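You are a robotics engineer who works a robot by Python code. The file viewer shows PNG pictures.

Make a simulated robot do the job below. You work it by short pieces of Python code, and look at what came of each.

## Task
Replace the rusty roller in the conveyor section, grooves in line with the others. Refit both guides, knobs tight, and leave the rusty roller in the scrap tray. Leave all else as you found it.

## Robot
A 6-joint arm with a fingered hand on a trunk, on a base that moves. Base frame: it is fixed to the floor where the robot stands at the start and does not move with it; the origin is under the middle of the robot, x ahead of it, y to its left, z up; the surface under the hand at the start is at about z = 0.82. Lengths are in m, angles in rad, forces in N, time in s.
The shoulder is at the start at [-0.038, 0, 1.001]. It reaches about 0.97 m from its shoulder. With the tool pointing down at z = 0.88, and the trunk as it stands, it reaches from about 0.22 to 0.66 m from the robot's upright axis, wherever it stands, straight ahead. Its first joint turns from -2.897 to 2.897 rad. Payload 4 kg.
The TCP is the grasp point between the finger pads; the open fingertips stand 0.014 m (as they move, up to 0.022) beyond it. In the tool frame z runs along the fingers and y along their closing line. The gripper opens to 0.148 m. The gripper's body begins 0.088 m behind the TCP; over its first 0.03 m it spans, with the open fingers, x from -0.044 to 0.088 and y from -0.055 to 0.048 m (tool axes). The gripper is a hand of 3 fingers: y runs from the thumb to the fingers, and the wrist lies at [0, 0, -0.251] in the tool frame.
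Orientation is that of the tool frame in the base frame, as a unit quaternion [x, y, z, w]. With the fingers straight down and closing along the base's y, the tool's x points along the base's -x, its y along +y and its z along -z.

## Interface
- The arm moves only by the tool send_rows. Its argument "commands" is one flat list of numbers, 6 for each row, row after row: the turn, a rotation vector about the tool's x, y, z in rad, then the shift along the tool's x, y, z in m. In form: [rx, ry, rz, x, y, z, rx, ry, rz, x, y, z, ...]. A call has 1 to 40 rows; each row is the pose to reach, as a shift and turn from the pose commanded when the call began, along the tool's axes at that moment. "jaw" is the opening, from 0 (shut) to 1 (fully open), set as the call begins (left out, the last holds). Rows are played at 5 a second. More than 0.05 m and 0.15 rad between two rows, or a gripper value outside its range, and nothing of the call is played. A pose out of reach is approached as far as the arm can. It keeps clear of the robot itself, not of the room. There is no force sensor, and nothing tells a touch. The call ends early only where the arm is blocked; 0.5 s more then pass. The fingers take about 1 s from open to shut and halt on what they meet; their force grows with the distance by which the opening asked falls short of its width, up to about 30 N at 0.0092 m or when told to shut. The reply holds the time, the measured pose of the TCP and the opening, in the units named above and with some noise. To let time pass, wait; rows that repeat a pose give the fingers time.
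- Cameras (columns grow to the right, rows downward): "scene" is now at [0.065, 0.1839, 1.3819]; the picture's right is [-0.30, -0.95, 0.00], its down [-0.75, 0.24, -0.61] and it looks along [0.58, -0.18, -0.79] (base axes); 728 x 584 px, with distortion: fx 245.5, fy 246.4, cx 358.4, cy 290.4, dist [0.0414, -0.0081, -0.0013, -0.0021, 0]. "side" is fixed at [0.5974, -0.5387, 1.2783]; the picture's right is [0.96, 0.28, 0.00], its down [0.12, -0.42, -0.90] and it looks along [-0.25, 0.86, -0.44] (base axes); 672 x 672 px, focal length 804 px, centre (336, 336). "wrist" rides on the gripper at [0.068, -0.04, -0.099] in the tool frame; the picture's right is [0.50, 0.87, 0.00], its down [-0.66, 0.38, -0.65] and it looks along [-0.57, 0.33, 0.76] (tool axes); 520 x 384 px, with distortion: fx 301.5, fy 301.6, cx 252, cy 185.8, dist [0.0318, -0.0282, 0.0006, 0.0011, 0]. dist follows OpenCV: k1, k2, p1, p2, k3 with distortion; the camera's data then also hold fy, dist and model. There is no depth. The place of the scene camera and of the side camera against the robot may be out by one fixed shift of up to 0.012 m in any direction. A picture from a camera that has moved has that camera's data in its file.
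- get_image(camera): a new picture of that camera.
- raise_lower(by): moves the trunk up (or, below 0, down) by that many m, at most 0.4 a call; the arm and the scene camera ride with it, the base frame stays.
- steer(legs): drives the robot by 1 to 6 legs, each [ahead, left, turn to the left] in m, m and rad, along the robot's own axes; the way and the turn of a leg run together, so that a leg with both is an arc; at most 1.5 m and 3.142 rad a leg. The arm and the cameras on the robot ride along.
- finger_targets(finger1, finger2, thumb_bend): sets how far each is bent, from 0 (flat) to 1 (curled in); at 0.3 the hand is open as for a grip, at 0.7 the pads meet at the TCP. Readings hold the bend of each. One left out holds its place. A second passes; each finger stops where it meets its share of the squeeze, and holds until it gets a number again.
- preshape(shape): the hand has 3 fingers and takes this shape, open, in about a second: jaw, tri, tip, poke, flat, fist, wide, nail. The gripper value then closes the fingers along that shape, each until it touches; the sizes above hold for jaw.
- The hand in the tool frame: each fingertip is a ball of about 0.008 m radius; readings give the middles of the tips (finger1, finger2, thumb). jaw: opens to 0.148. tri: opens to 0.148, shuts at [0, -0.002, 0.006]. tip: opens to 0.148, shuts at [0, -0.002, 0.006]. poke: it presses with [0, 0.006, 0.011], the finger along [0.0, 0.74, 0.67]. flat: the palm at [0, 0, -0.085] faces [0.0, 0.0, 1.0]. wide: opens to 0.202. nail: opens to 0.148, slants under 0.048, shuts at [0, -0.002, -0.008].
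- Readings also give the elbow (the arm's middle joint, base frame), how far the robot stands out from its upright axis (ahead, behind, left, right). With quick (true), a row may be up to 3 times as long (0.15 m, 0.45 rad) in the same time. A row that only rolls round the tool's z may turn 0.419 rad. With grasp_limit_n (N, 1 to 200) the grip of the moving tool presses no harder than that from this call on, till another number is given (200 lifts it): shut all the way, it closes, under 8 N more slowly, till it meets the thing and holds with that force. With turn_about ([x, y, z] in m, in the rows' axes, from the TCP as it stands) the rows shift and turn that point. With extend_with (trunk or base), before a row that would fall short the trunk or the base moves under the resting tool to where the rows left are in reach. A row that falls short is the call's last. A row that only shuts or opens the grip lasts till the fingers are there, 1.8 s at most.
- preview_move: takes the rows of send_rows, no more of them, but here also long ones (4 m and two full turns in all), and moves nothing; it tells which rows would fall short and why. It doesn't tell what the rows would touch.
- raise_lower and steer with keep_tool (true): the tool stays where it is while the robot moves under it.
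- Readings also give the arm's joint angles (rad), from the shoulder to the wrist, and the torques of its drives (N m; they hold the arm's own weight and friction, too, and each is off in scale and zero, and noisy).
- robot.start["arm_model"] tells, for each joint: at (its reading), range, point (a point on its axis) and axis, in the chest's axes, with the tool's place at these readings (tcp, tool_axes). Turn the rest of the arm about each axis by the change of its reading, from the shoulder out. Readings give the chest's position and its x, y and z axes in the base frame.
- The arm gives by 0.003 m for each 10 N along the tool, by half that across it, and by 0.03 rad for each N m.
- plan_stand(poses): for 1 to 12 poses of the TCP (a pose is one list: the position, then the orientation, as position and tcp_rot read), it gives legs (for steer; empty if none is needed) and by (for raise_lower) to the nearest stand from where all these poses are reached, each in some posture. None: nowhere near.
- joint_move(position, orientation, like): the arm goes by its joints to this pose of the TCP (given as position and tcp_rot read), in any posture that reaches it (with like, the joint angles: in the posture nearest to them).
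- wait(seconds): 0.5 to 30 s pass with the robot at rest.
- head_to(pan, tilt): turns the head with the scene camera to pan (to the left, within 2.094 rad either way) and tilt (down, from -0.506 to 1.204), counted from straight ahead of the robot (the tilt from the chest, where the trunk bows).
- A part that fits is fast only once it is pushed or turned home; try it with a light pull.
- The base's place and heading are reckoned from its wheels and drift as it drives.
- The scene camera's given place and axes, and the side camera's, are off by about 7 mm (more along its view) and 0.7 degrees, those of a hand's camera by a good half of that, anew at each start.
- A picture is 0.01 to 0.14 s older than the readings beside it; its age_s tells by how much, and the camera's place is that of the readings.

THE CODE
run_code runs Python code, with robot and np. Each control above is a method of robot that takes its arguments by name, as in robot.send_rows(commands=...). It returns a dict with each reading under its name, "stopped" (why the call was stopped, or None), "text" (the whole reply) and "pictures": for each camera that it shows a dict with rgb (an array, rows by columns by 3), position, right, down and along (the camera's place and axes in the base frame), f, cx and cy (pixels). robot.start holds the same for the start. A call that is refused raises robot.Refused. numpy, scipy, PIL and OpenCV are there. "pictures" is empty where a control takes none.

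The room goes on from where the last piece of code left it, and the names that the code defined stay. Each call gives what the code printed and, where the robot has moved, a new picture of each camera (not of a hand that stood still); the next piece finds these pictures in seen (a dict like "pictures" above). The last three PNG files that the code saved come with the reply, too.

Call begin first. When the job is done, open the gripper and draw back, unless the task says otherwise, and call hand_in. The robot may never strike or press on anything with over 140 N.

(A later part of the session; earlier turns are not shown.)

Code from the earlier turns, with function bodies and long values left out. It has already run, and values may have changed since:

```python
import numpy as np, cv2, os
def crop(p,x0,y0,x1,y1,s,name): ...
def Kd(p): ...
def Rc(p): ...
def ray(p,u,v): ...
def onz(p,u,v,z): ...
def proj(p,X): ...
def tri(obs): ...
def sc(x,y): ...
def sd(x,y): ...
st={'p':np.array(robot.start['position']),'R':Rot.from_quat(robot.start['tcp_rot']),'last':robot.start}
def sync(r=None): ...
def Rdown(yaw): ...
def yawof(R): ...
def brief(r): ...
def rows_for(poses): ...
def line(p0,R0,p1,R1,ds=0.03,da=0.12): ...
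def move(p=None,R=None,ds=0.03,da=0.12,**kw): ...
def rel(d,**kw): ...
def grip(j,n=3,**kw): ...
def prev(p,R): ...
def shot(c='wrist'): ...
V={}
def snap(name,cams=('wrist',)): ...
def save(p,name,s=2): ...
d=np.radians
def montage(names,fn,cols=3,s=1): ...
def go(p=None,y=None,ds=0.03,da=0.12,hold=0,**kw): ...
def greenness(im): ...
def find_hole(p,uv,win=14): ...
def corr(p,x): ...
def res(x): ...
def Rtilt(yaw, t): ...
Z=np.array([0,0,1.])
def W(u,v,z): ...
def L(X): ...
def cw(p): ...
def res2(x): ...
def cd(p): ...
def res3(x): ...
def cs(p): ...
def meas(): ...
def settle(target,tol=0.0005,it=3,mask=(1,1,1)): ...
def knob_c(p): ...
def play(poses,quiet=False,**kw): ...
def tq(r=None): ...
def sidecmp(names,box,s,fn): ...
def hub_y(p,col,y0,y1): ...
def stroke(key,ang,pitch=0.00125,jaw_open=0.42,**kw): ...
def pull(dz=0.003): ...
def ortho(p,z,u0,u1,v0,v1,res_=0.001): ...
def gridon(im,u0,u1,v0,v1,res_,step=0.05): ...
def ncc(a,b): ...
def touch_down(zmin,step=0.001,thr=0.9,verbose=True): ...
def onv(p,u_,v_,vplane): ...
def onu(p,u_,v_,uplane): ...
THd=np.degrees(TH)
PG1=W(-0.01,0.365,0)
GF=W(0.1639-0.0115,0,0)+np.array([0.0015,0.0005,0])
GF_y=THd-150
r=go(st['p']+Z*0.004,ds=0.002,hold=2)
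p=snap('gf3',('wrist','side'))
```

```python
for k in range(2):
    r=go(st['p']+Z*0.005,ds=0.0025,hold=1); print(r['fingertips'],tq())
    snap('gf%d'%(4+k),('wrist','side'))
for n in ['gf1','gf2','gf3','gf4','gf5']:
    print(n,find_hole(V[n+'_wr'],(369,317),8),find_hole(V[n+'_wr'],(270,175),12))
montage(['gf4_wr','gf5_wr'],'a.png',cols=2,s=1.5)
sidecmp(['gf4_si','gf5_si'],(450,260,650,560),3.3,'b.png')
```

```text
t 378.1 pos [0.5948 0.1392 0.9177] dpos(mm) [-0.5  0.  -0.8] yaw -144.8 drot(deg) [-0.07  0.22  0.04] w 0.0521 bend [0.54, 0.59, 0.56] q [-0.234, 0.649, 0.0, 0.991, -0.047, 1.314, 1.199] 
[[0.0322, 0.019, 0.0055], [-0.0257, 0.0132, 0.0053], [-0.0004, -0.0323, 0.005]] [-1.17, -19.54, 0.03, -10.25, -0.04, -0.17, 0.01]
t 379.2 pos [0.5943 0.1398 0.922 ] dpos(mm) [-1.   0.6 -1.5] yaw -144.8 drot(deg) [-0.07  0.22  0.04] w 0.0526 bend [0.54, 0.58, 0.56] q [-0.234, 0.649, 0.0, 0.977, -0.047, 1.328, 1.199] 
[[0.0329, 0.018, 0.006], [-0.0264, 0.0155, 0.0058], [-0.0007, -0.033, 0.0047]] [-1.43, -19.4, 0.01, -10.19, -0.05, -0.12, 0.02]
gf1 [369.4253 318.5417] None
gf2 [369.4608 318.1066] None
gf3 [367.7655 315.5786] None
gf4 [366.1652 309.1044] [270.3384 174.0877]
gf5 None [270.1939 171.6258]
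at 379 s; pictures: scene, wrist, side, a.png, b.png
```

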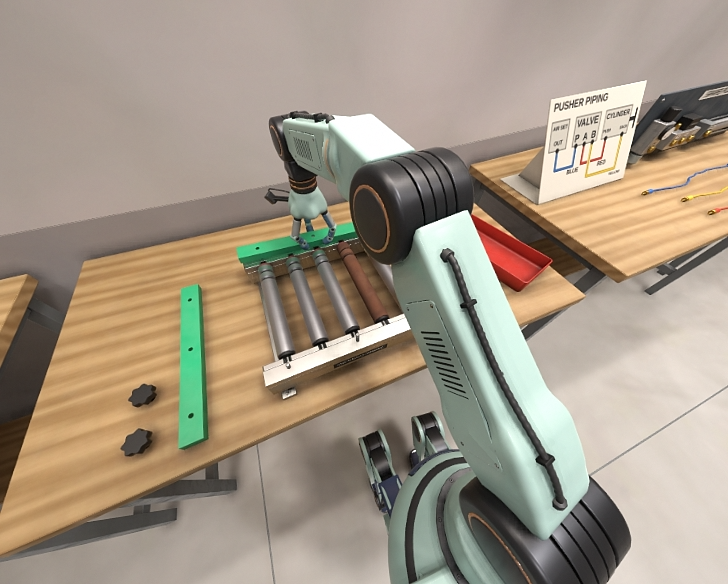

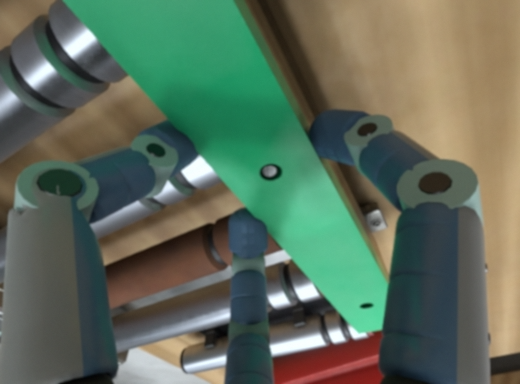

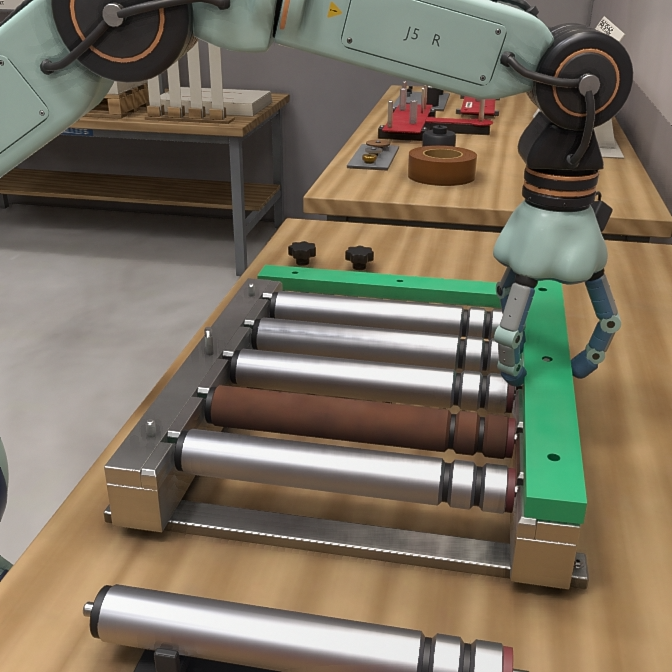

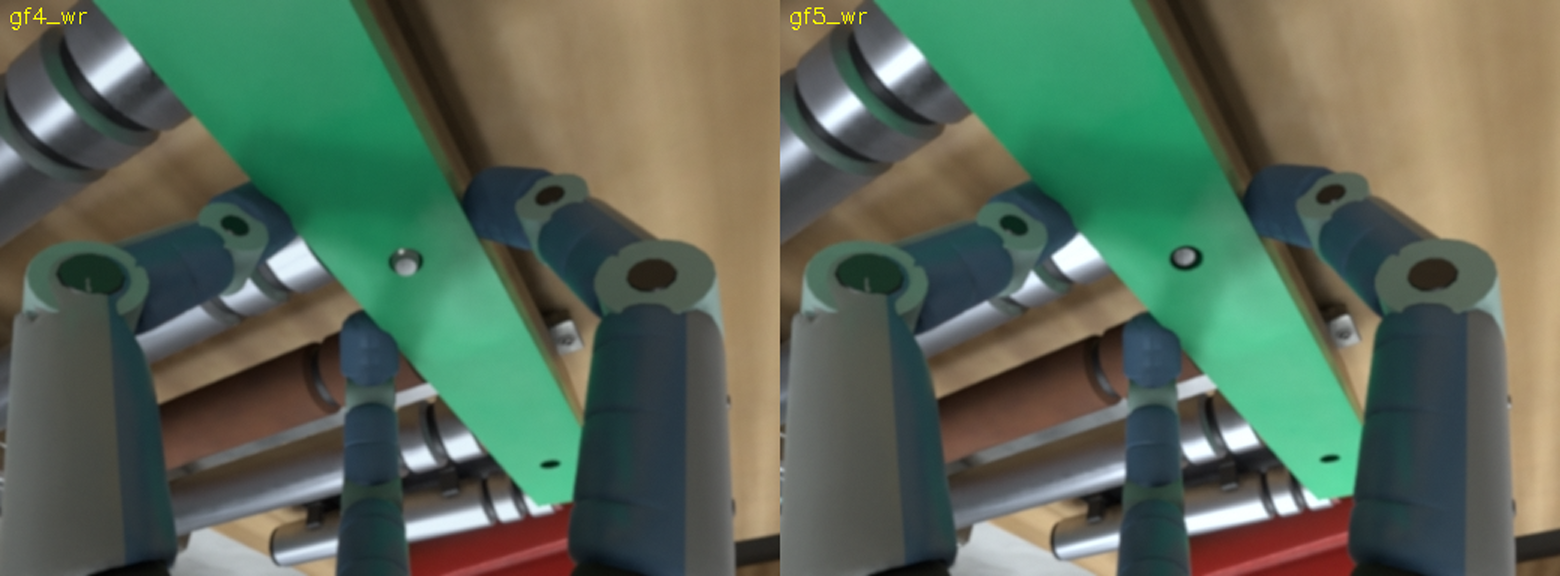

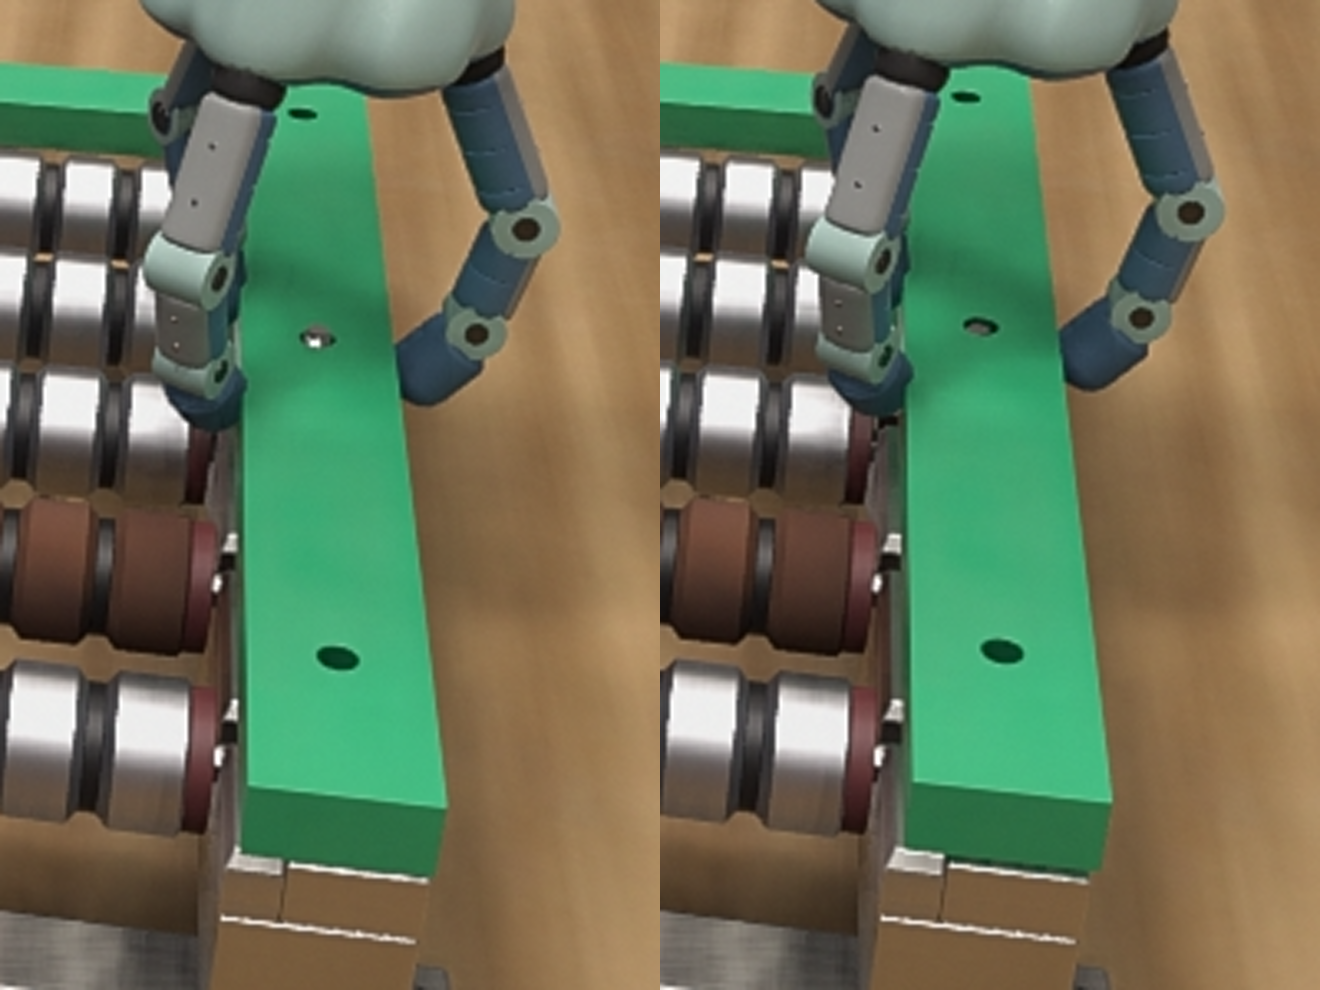

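```python
r=go(GF+Z*0.913,ds=0.0025,hold=1); print(r['fingertips'],tq())
r=grip(0.55,n=3); 
r=go(GF+Z*0.909,hold=1); print(tq())
r=grip(0.44,n=3); print(r['fingertips'])
def ft(**kw):
    r=robot.finger_targets(**kw); st['last']=r; print(r['grip_width'],r['bend'],r['fingertips'],r['joint torques'],r['stopped']); return r
r=ft(finger1=0.54,finger2=0.55,thumb_bend=0.55)
r=ft(finger1=0.65,finger2=0.56,thumb_bend=0.56)
print(r['text'])
r=robot.wait(seconds=1);print(r['bend'],r['fingertips'],r['joint torques'])
snap('gf2',('wrist','side'))
```

```text
t 380.9 pos [0.5947 0.1387 0.9135] dpos(mm) [-0.6 -0.5  0.5] yaw -144.8 drot(deg) [-0.18  0.18  0.04] w 0.0531 bend [0.54, 0.59, 0.56] q [-0.234, 0.654, 0.0, 0.997, -0.049, 1.304, 1.201] 
[[0.0329, 0.018, 0.006], [-0.0269, 0.0139, 0.0044], [-0.0006, -0.0317, 0.0046]] [-1.23, -19.37, 0.04, -9.78, -0.01, -0.33, 0.01]
t 382.5 pos [0.5947 0.1388 0.9134] dpos(mm) [-0.6 -0.4  0.4] yaw -144.8 drot(deg) [-0.14  0.07  0.04] w 0.0813 bend [0.48, 0.48, 0.48] q [-0.234, 0.653, 0.0, 1.0, -0.047, 1.3, 1.201] 
t 383.1 pos [0.5935 0.1398 0.9092] dpos(mm) [-1.8  0.6  0.2] yaw -144.8 drot(deg) [-0.14  0.07  0.04] w 0.0813 bend [0.48, 0.48, 0.48] q [-0.234, 0.656, 0.0, 1.007, -0.049, 1.29, 1.201] 
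[-1.25, -18.15, 0.0, -8.65, -0.01, -0.14, 0.02]
t 384.5 pos [0.5933 0.1398 0.9093] dpos(mm) [-2.   0.6  0.3] yaw -144.8 drot(deg) [-0.14  0.07  0.04] w 0.0657 bend [0.52, 0.52, 0.52] q [-0.234, 0.656, 0.0, 1.007, -0.049, 1.29, 1.201] 
[[0.0348, 0.0219, 0.0059], [-0.0343, 0.0198, 0.0061], [-0.0002, -0.0415, 0.0064]]
0.0479 [0.54, 0.56, 0.56] [[0.033, 0.0193, 0.0063], [-0.0298, 0.0171, 0.0068], [0.0001, -0.0356, 0.0059]] [-0.92, -17.98, 0.1, -8.99, -0.1, -0.18, 0.01] None
0.0461 [0.54, 0.56, 0.56] [[0.0318, 0.0184, 0.009], [-0.0291, 0.0169, 0.0059], [0.0004, -0.0319, 0.0068]] [0.54, -16.84, 0.1, -7.55, -0.42, 0.1, -0.02] None
time: 386.7
position: [0.594, 0.1393, 0.909]
tcp_rot: [0.953, 0.302, 0.0, 0.0]
grip_width: 0.0461
shape: fingers
bend: [0.54, 0.56, 0.56]
fingertips: [[0.0318, 0.0184, 0.009], [-0.0291, 0.0169, 0.0059], [0.0004, -0.0319, 0.0068]]
joint angles: [-0.234, 0.651, 0.0, 1.014, -0.049, 1.285, 1.201]
joint torques: [0.54, -16.84, 0.1, -7.55, -0.42, 0.1, -0.02]
elbow: [0.263, 0.0612, 1.2229]
trunk travel left (down, up): [-0.15, 0.167]
robot x, y, heading: [0.0018, -0.0016, -0.002]
stands out: [0.664, 0.316, 0.352, 0.26]
chest position: [-0.0677, -0.0, 1.0072]
chest axes: [[0.9806, 0.0, -0.1958], [-0.0001, 1.0, -0.0001], [0.1958, 0.0001, 0.9806]]
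head pan, tilt: [-0.305, 0.913]
[0.54, 0.56, 0.56] [[0.0318, 0.0184, 0.009], [-0.0291, 0.0169, 0.0059], [0.0004, -0.0319, 0.0068]] [0.11, -16.78, 0.06, -7.71, -0.49, 0.12, 0.02]
at 388 s; pictures: scene, wrist, side
```

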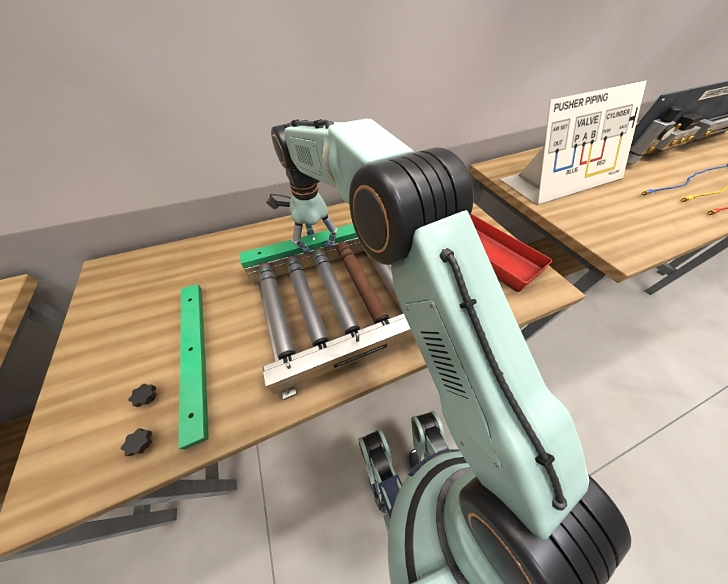

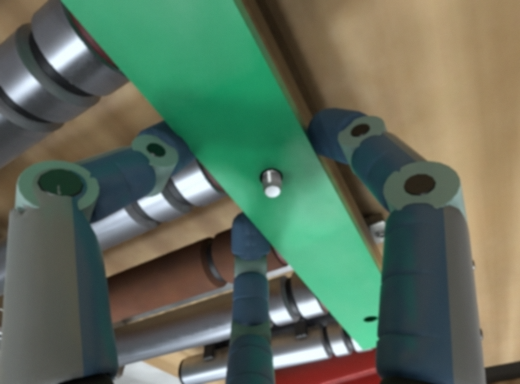

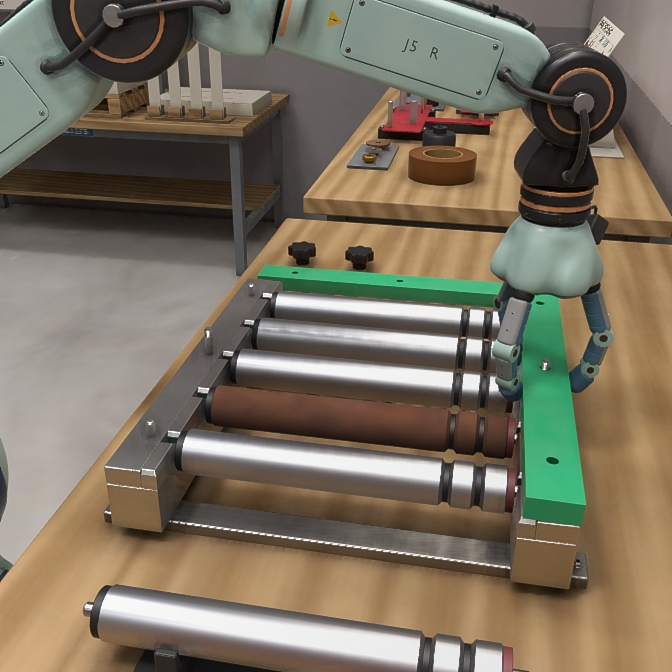

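```python
def holes_in(p,guess):
    return [find_hole(p,g,12) for g in guess]
for k in range(3):
    r=go(st['p']+Z*0.005,ds=0.0025,hold=1); print(r['fingertips'],tq())
    p=snap('gf%d'%(3+k),('wrist','side')); print(holes_in(p,[(369,317),(270,175)]))
montage(['gf2_wr','gf5_wr'],'a.png',cols=2,s=1.5)
sidecmp(['gf2_si','gf5_si'],(450,260,650,560),3.3,'b.png')
```

```text
t 388.4 pos [0.5937 0.1405 0.9109] dpos(mm) [-1.6  1.3 -3.1] yaw -144.8 drot(deg) [-0.07  0.22  0.04] w 0.0455 bend [0.53, 0.56, 0.57] q [-0.232, 0.649, 0.0, 1.007, -0.047, 1.297, 1.201] 
[[0.0333, 0.0185, 0.0101], [-0.0289, 0.0176, 0.0051], [-0.0003, -0.0314, 0.0045]] [-0.94, -19.27, 0.06, -10.32, -0.09, 0.03, -0.01]
[None, None]
t 389.4 pos [0.5945 0.14   0.918 ] dpos(mm) [-0.8  0.8 -1. ] yaw -144.8 drot(deg) [-0.21  0.29  0.04] w 0.0455 bend [0.53, 0.56, 0.57] q [-0.234, 0.648, 0.0, 0.993, -0.047, 1.312, 1.199] 
[[0.0333, 0.0185, 0.0101], [-0.0289, 0.0176, 0.0051], [-0.0005, -0.0313, 0.0056]] [-1.3, -19.88, 0.07, -10.7, -0.04, -0.19, 0.01]
[None, array([273.5026, 174.3946])]
t 390.2 pos [0.5936 0.1393 0.9239] dpos(mm) [-1.7  0.1 -0.1] yaw -144.8 drot(deg) [-0.07  0.22  0.04] w 0.0454 bend [0.53, 0.56, 0.57] q [-0.234, 0.646, 0.0, 0.981, -0.047, 1.326, 1.199] 
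[[0.0333, 0.0185, 0.0101], [-0.0289, 0.0176, 0.0051], [-0.0005, -0.0313, 0.0056]] [-1.35, -19.57, 0.02, -10.55, -0.02, -0.08, 0.01]
[None, array([273.2541, 173.7484])]
at 390 s; pictures: scene, wrist, side, a.png, b.png
```

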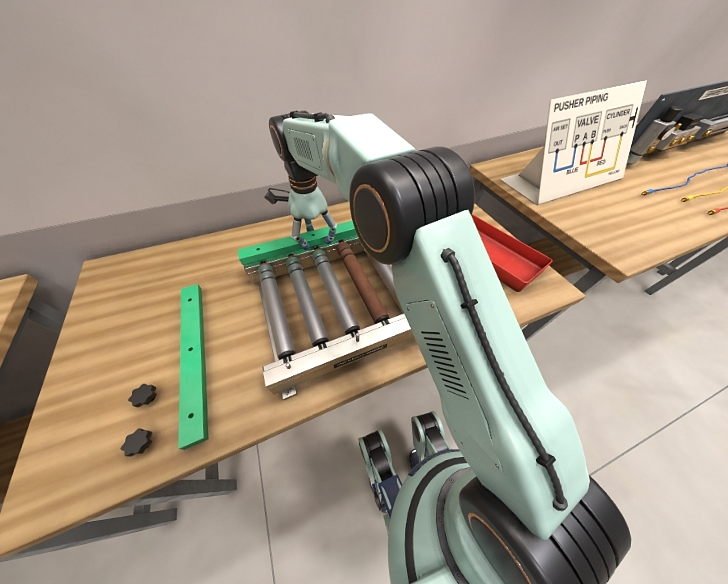

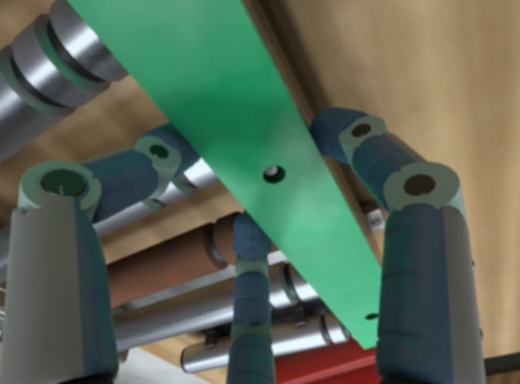

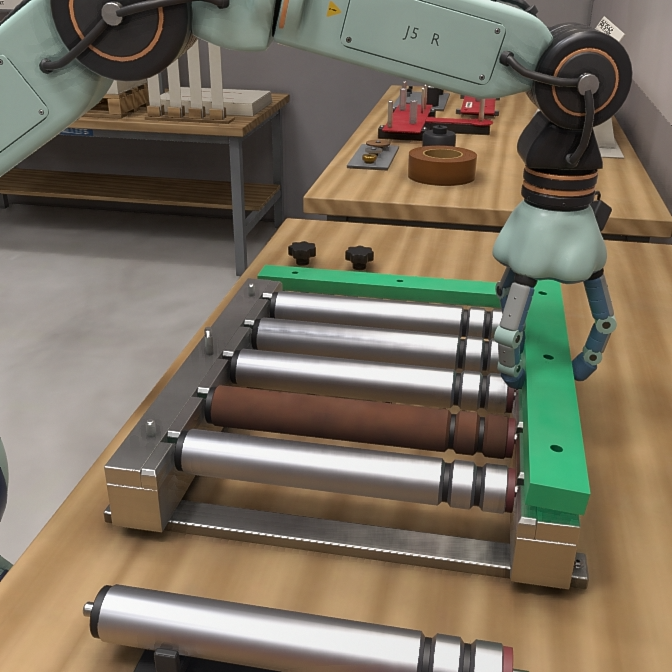

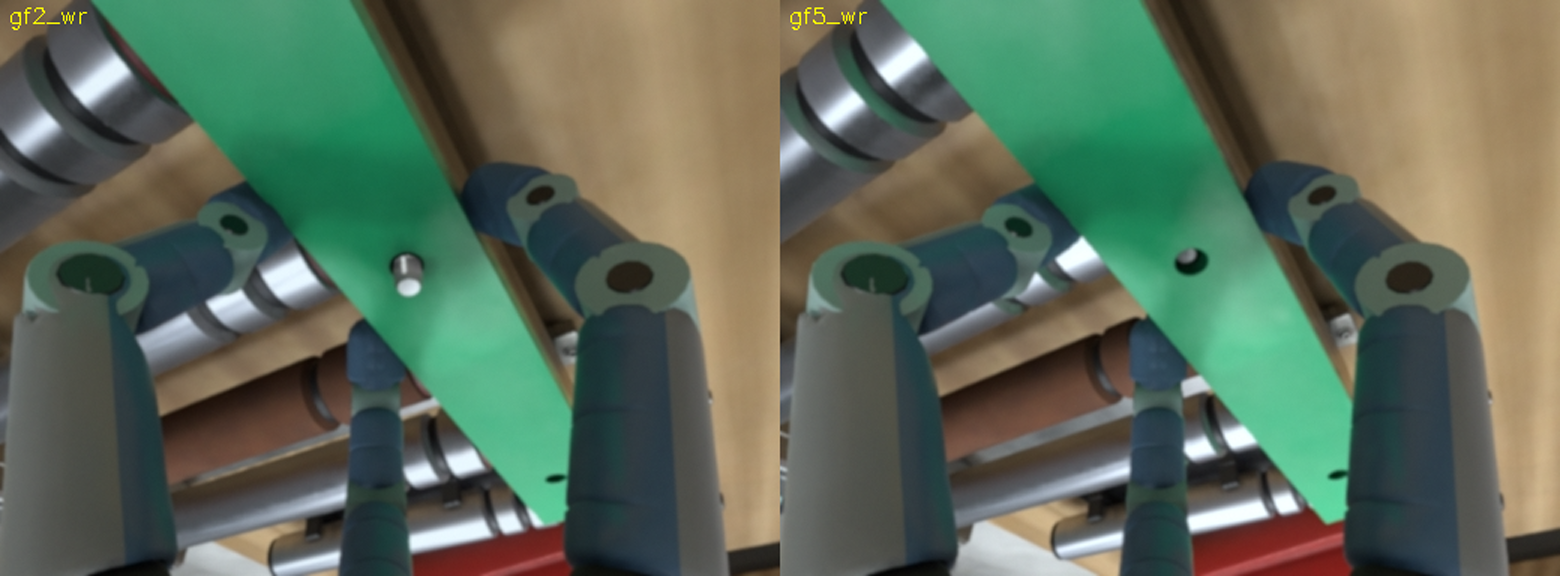

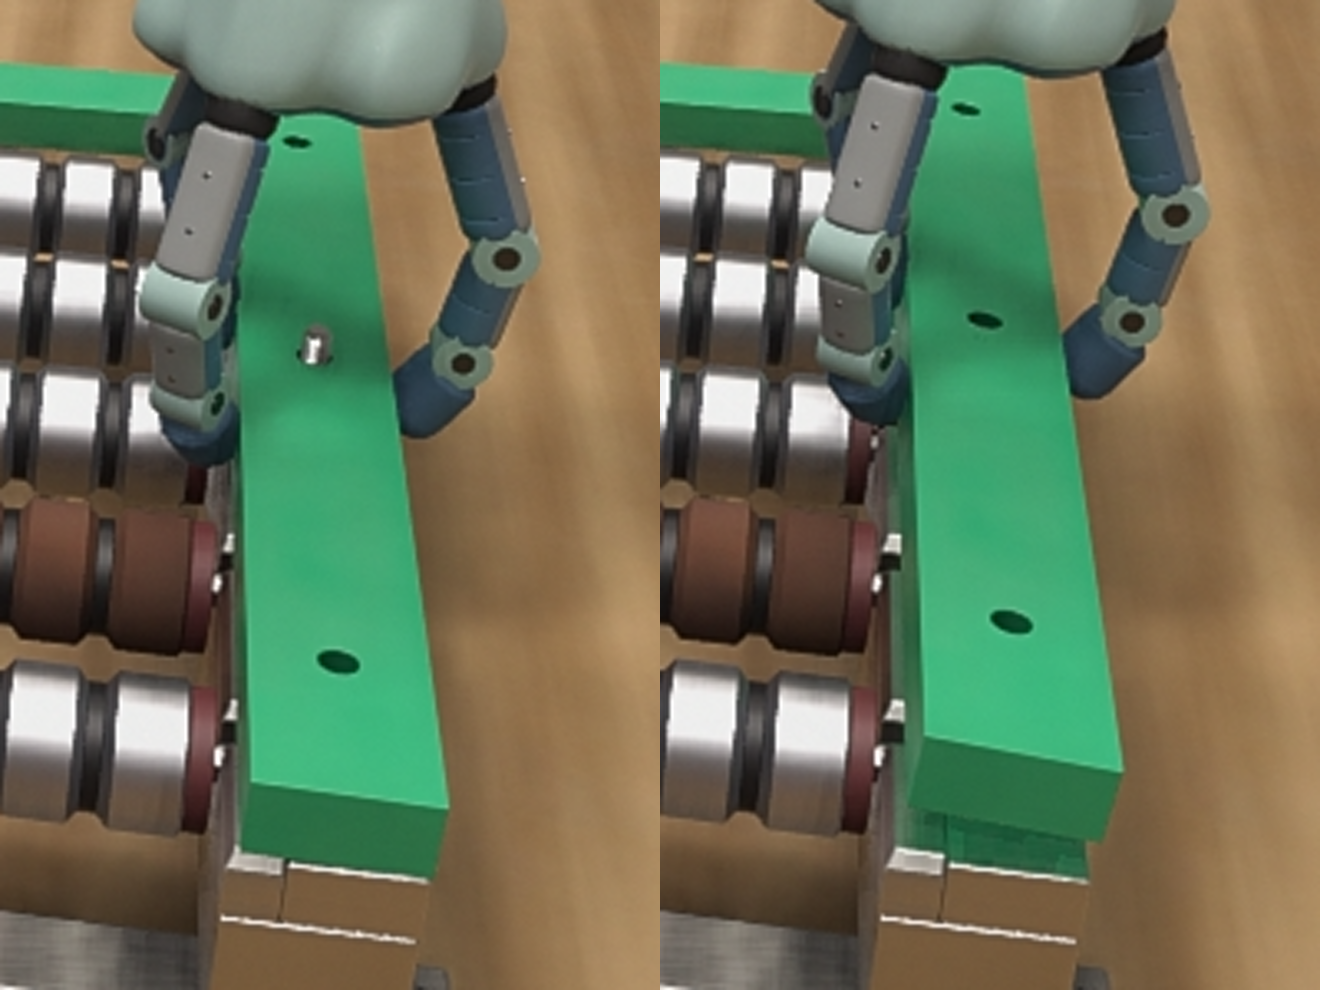

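```python
for k in range(3):
    r=go(st['p']+Z*0.008,ds=0.003,hold=1); print(r['fingertips'],tq())
    p=snap('gf%d'%(6+k),('wrist','side')); print(holes_in(p,[(369,317),(270,175)]))
sidecmp(['gf5_si','gf8_si'],(450,220,650,560),3.0,'b.png')
```

```text
t 391.2 pos [0.5941 0.1397 0.932 ] dpos(mm) [-1.2  0.5  0. ] yaw -144.8 drot(deg) [-0.07  0.22  0.04] w 0.0453 bend [0.53, 0.56, 0.57] q [-0.234, 0.644, 0.0, 0.962, -0.047, 1.347, 1.199] 
[[0.0333, 0.0185, 0.0101], [-0.0289, 0.0176, 0.0051], [-0.0005, -0.0313, 0.0056]] [-1.35, -19.22, 0.07, -10.57, 0.01, -0.08, 0.01]
[None, array([273.3375, 173.9926])]
t 392.0 pos [0.595  0.1397 0.9395] dpos(mm) [-0.3  0.5 -0.5] yaw -144.8 drot(deg) [-0.07  0.22  0.04] w 0.0453 bend [0.53, 0.56, 0.57] q [-0.236, 0.639, 0.0, 0.948, -0.047, 1.367, 1.199] 
[[0.0333, 0.0185, 0.0101], [-0.0289, 0.0176, 0.0051], [-0.0005, -0.0313, 0.0056]] [-1.5, -19.47, 0.03, -9.99, -0.06, -0.15, 0.03]
[None, array([273.3404, 173.8709])]
t 392.9 pos [0.5942 0.1389 0.9472] dpos(mm) [-1.1 -0.3 -0.8] yaw -144.8 drot(deg) [-0.21  0.29  0.04] w 0.0453 bend [0.53, 0.56, 0.57] q [-0.236, 0.637, 0.0, 0.93, -0.047, 1.388, 1.197] 
[[0.0333, 0.0185, 0.0101], [-0.0289, 0.0176, 0.0051], [-0.0005, -0.0313, 0.0056]] [-1.1, -19.51, 0.1, -9.97, 0.04, -0.08, -0.02]
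[None, array([273.4058, 173.8526])]
at 393 s; pictures: scene, wrist, side, b.png
```

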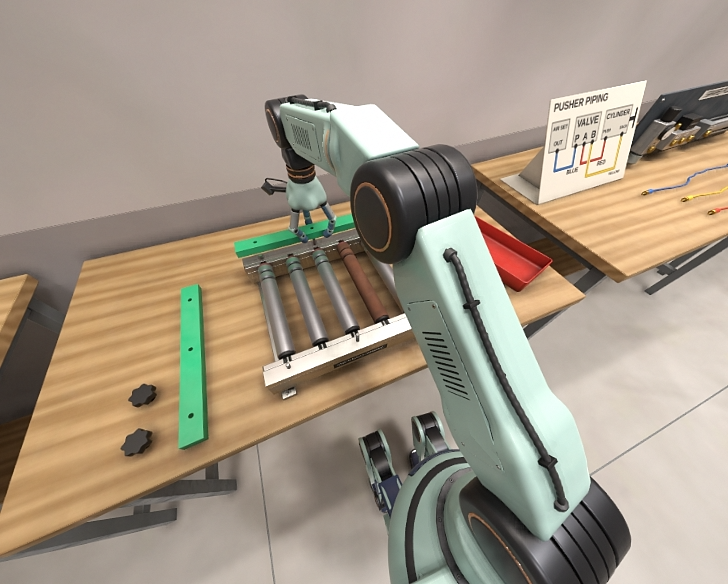

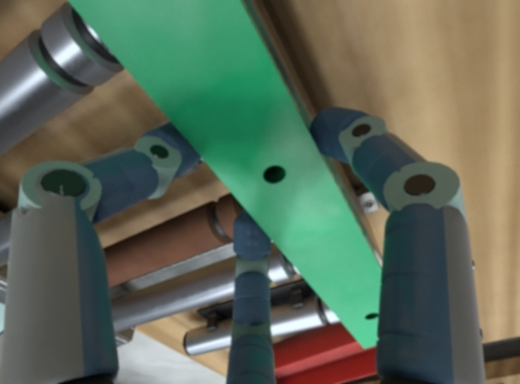

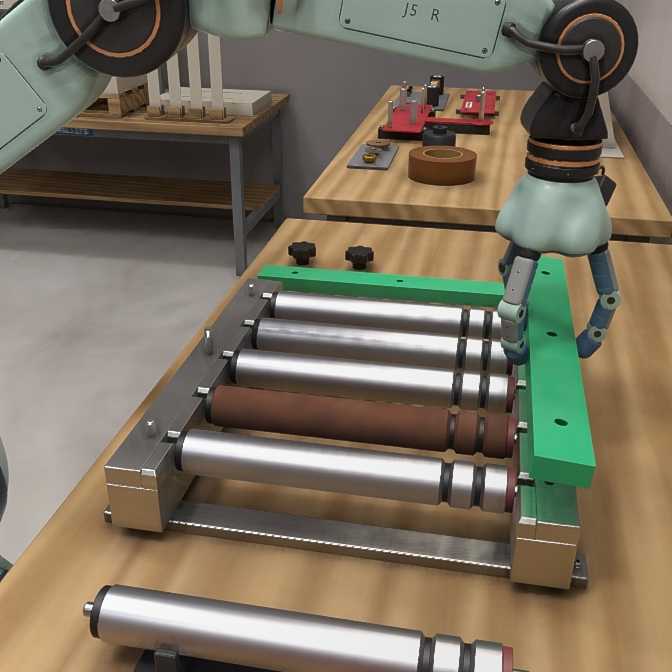

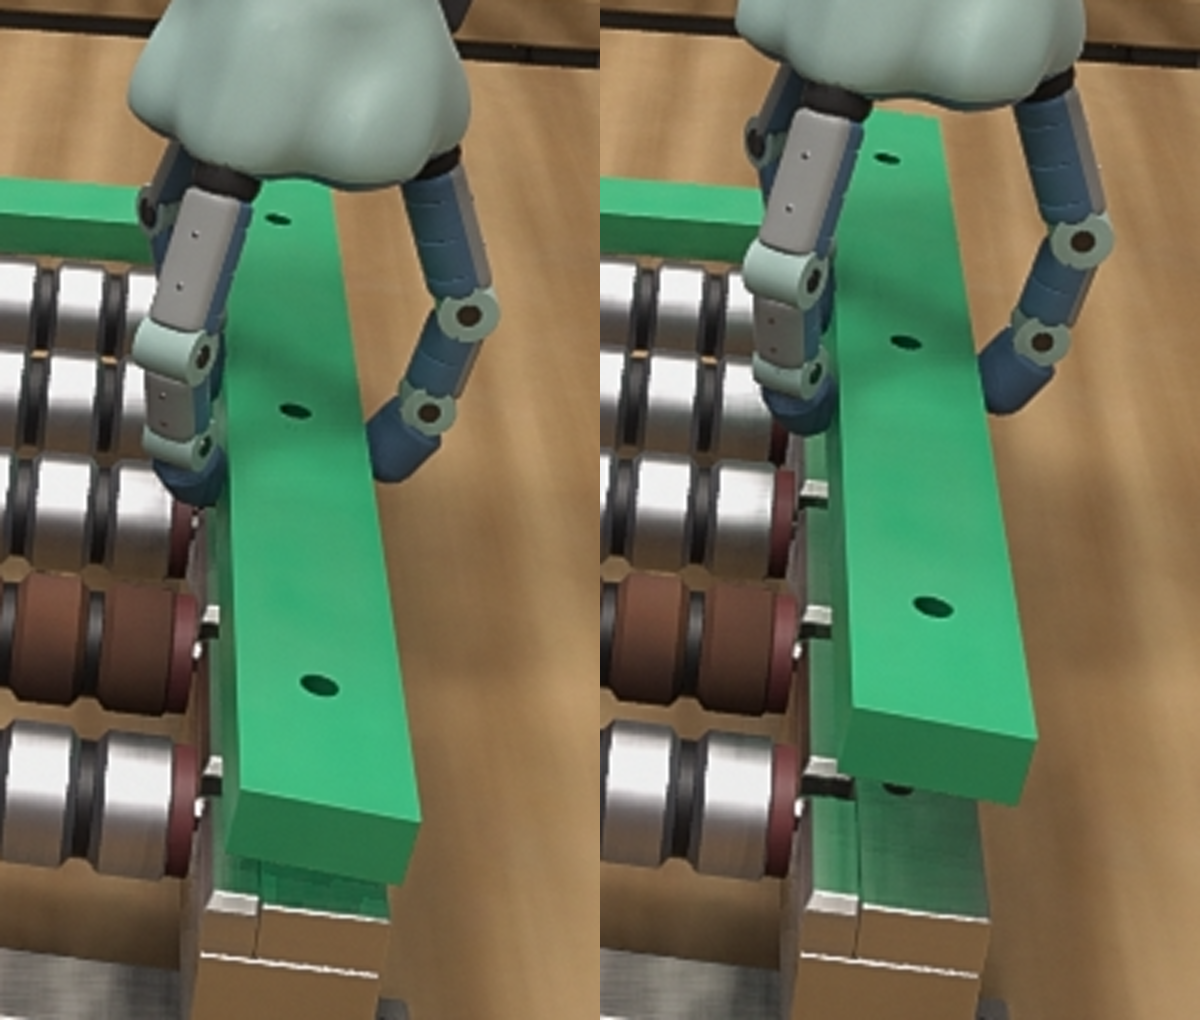

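```python
go(st['p']+Z*0.027,ds=0.015,quiet=True)
PG2=W(-0.01,0.256,0)
go(PG2+Z*0.975,GF_y+90,ds=0.02,da=0.08,hold=1); print(st['last']['fingertips'],tq())
p=snap('pg2a',('wrist','side')); print(holes_in(p,[(369,317),(270,175)]))
go(PG2+Z*0.86,ds=0.015,hold=1); print(st['last']['fingertips'],tq())
p=snap('pg2b',('wrist','side')); print(holes_in(p,[(369,317),(270,175)]))
go(PG2+Z*0.843,ds=0.008,hold=1); print(st['last']['fingertips'],tq())
print(touch_down(0.833,thr=2.5))
print(st['last']['fingertips'])
snap('pg2c')
```

```text
t 398.2 pos [0.4074 0.38   0.9751] dpos(mm) [-1.7  0.9  0.1] yaw -55.0 drot(deg) [-0.05  0.15 -0.15] w 0.0451 bend [0.53, 0.56, 0.57] q [-0.768, 0.457, 0.0, 1.253, -0.141, 1.293, 0.187] 
[[0.0333, 0.0185, 0.0101], [-0.0277, 0.0178, 0.0057], [-0.0005, -0.0313, 0.0056]] [-2.93, -16.66, 0.08, -10.38, 0.1, 0.02, 0.04]
[None, None]
t 400.1 pos [0.4083 0.3803 0.8593] dpos(mm) [-0.8  1.2 -0.7] yaw -55.1 drot(deg) [-0.1   0.31 -0.25] w 0.0448 bend [0.53, 0.56, 0.57] q [-0.74, 0.56, 0.0, 1.417, -0.154, 1.026, 0.201] 
[[0.0333, 0.0185, 0.0101], [-0.0277, 0.0178, 0.0057], [-0.0004, -0.0303, 0.0045]] [-2.52, -18.02, 0.09, -8.98, 0.0, -0.12, -0.02]
[array([369.8558, 313.8144]), None]
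t 401.1 pos [0.4087 0.3802 0.8417] dpos(mm) [-0.4  1.1 -1.3] yaw -55.1 drot(deg) [-0.1   0.31 -0.25] w 0.0448 bend [0.53, 0.56, 0.57] q [-0.735, 0.581, 0.0, 1.431, -0.155, 0.99, 0.202] 
[[0.0333, 0.0185, 0.0101], [-0.0277, 0.0178, 0.0057], [-0.0004, -0.0303, 0.0045]] [-3.06, -17.85, 0.1, -8.88, -0.05, -0.12, 0.02]
0.842 [-0.2  0.1  0.9] [-0.01  0.05  0.12  0.37 -0.07 -0.06  0.03]
0.841 [-1.5  1.1  0.4] [ 0.09 -0.06 -0.06  0.6   0.01 -0.08  0.01]
0.84 [-1.4  1.1  1. ] [ 0.24  0.34  0.08  1.02  0.09 -0.11 -0.03]
0.839 [-1.7 -0.7  0.5] [-0.4   1.65  0.04  1.12 -0.06  0.06  0.02]
True
[[0.0333, 0.0185, 0.0101], [-0.0277, 0.0178, 0.0057], [-0.0004, -0.0303, 0.0045]]
at 405 s; pictures: scene, wrist, side
```

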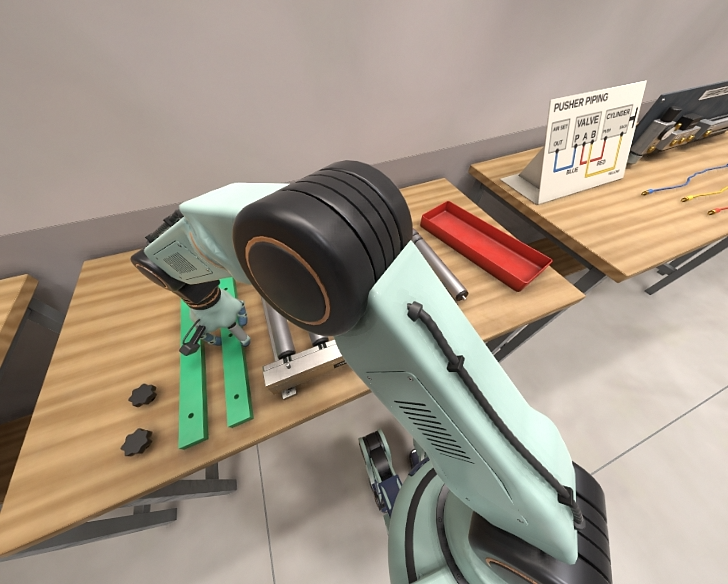

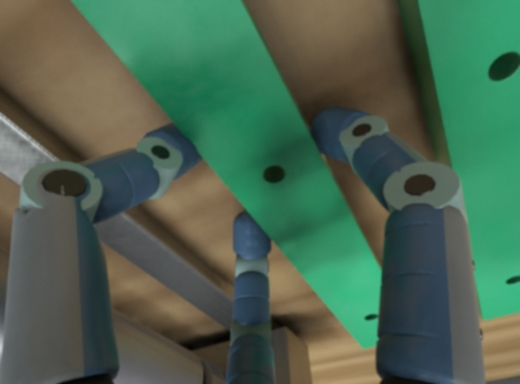

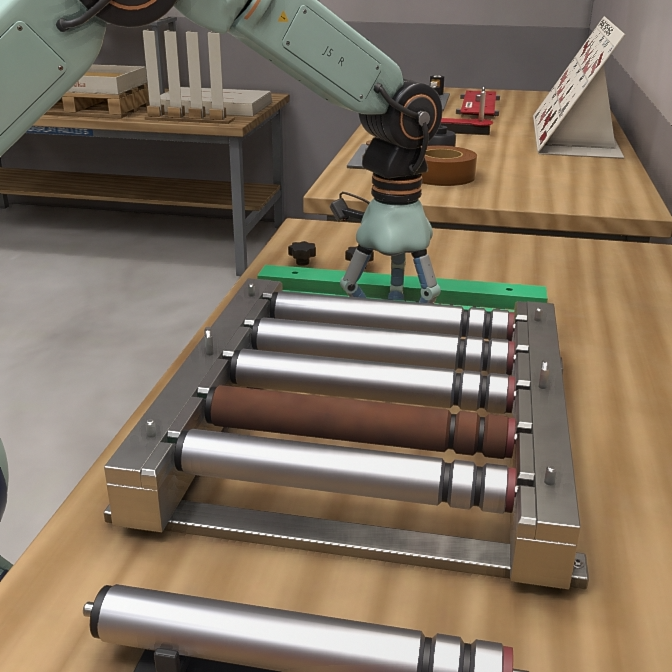

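```python
r=ft(finger1=0.48,finger2=0.48,thumb_bend=0.48)
snap('pg2d')
go(PG2+Z*0.90,ds=0.015,quiet=True); snap('pg2e')
go(PG2+Z*0.975,quiet=True); snap('pg2f',('wrist','scene'))
r=grip(1.0,n=3); print(r['shape'],r['fingertips'])
move(W(-0.11,-0.075,0.975),Rtilt(THd-30,35),quiet=True); play([(st['p'],st['R'])]*2)
save(snap('slotN'),'a.png')
move(W(0.10,-0.075,0.975),Rtilt(THd-30,15),quiet=True); play([(st['p'],st['R'])]*2)
save(snap('slotF'),'b.png')
move(W(0.0,-0.075,0.99),Rdown(d(THd-30)));st['yaw']=THd-30
Dn=snap('noguide',('side','scene'))
crop(Dn,90,380,250,500,8,'c.png')
```

```text
0.0691 [0.48, 0.48, 0.48] [[0.0424, 0.0245, 0.0068], [-0.0436, 0.0259, 0.0062], [-0.0002, -0.0489, 0.0064]] [-2.84, -16.47, 0.04, -8.1, -0.02, -0.05, 0.01] None
t 409.4 pos [0.4078 0.3799 0.9756] dpos(mm) [-1.3  0.8  0.6] yaw -55.0 drot(deg) [ 0.11  0.2  -0.15] w 0.1463 bend [0.3, 0.3, 0.31] q [-0.766, 0.456, 0.0, 1.258, -0.14, 1.29, 0.187] 
jaw [[0.0715, 0.0414, 0.0063], [-0.0714, 0.0416, 0.0059], [-0.0003, -0.0826, 0.006]]
t 412.8 pos [0.3384 0.0418 0.9763] dpos(mm) [-0.7  1.3  1.3] yaw -19.9 drot(deg) [-0.04  0.3   0.16] w 0.1463 bend [0.3, 0.3, 0.31] q [-0.113, 0.272, 0.0, 1.616, -0.005, 1.672, -1.019] 
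t 415.1 pos [0.547  0.06   0.9753] dpos(mm) [-1.3  0.7  0.3] yaw -23.8 drot(deg) [-0.12  0.22  0.18] w 0.1463 bend [0.3, 0.3, 0.31] q [-0.112, 0.656, 0.0, 0.833, -0.017, 1.723, -1.026] 
t 416.4 pos [0.4506 0.0497 0.9899] dpos(mm) [ 1.9 -0.7 -0.1] yaw -24.7 drot(deg) [-0.25 -0.06  0.16] w 0.1463 bend [0.3, 0.3, 0.31] q [-0.119, 0.133, 0.0, 1.651, -0.03, 1.162, -1.011]
at 416 s; pictures: scene, wrist, side, a.png, b.png, c.png
```

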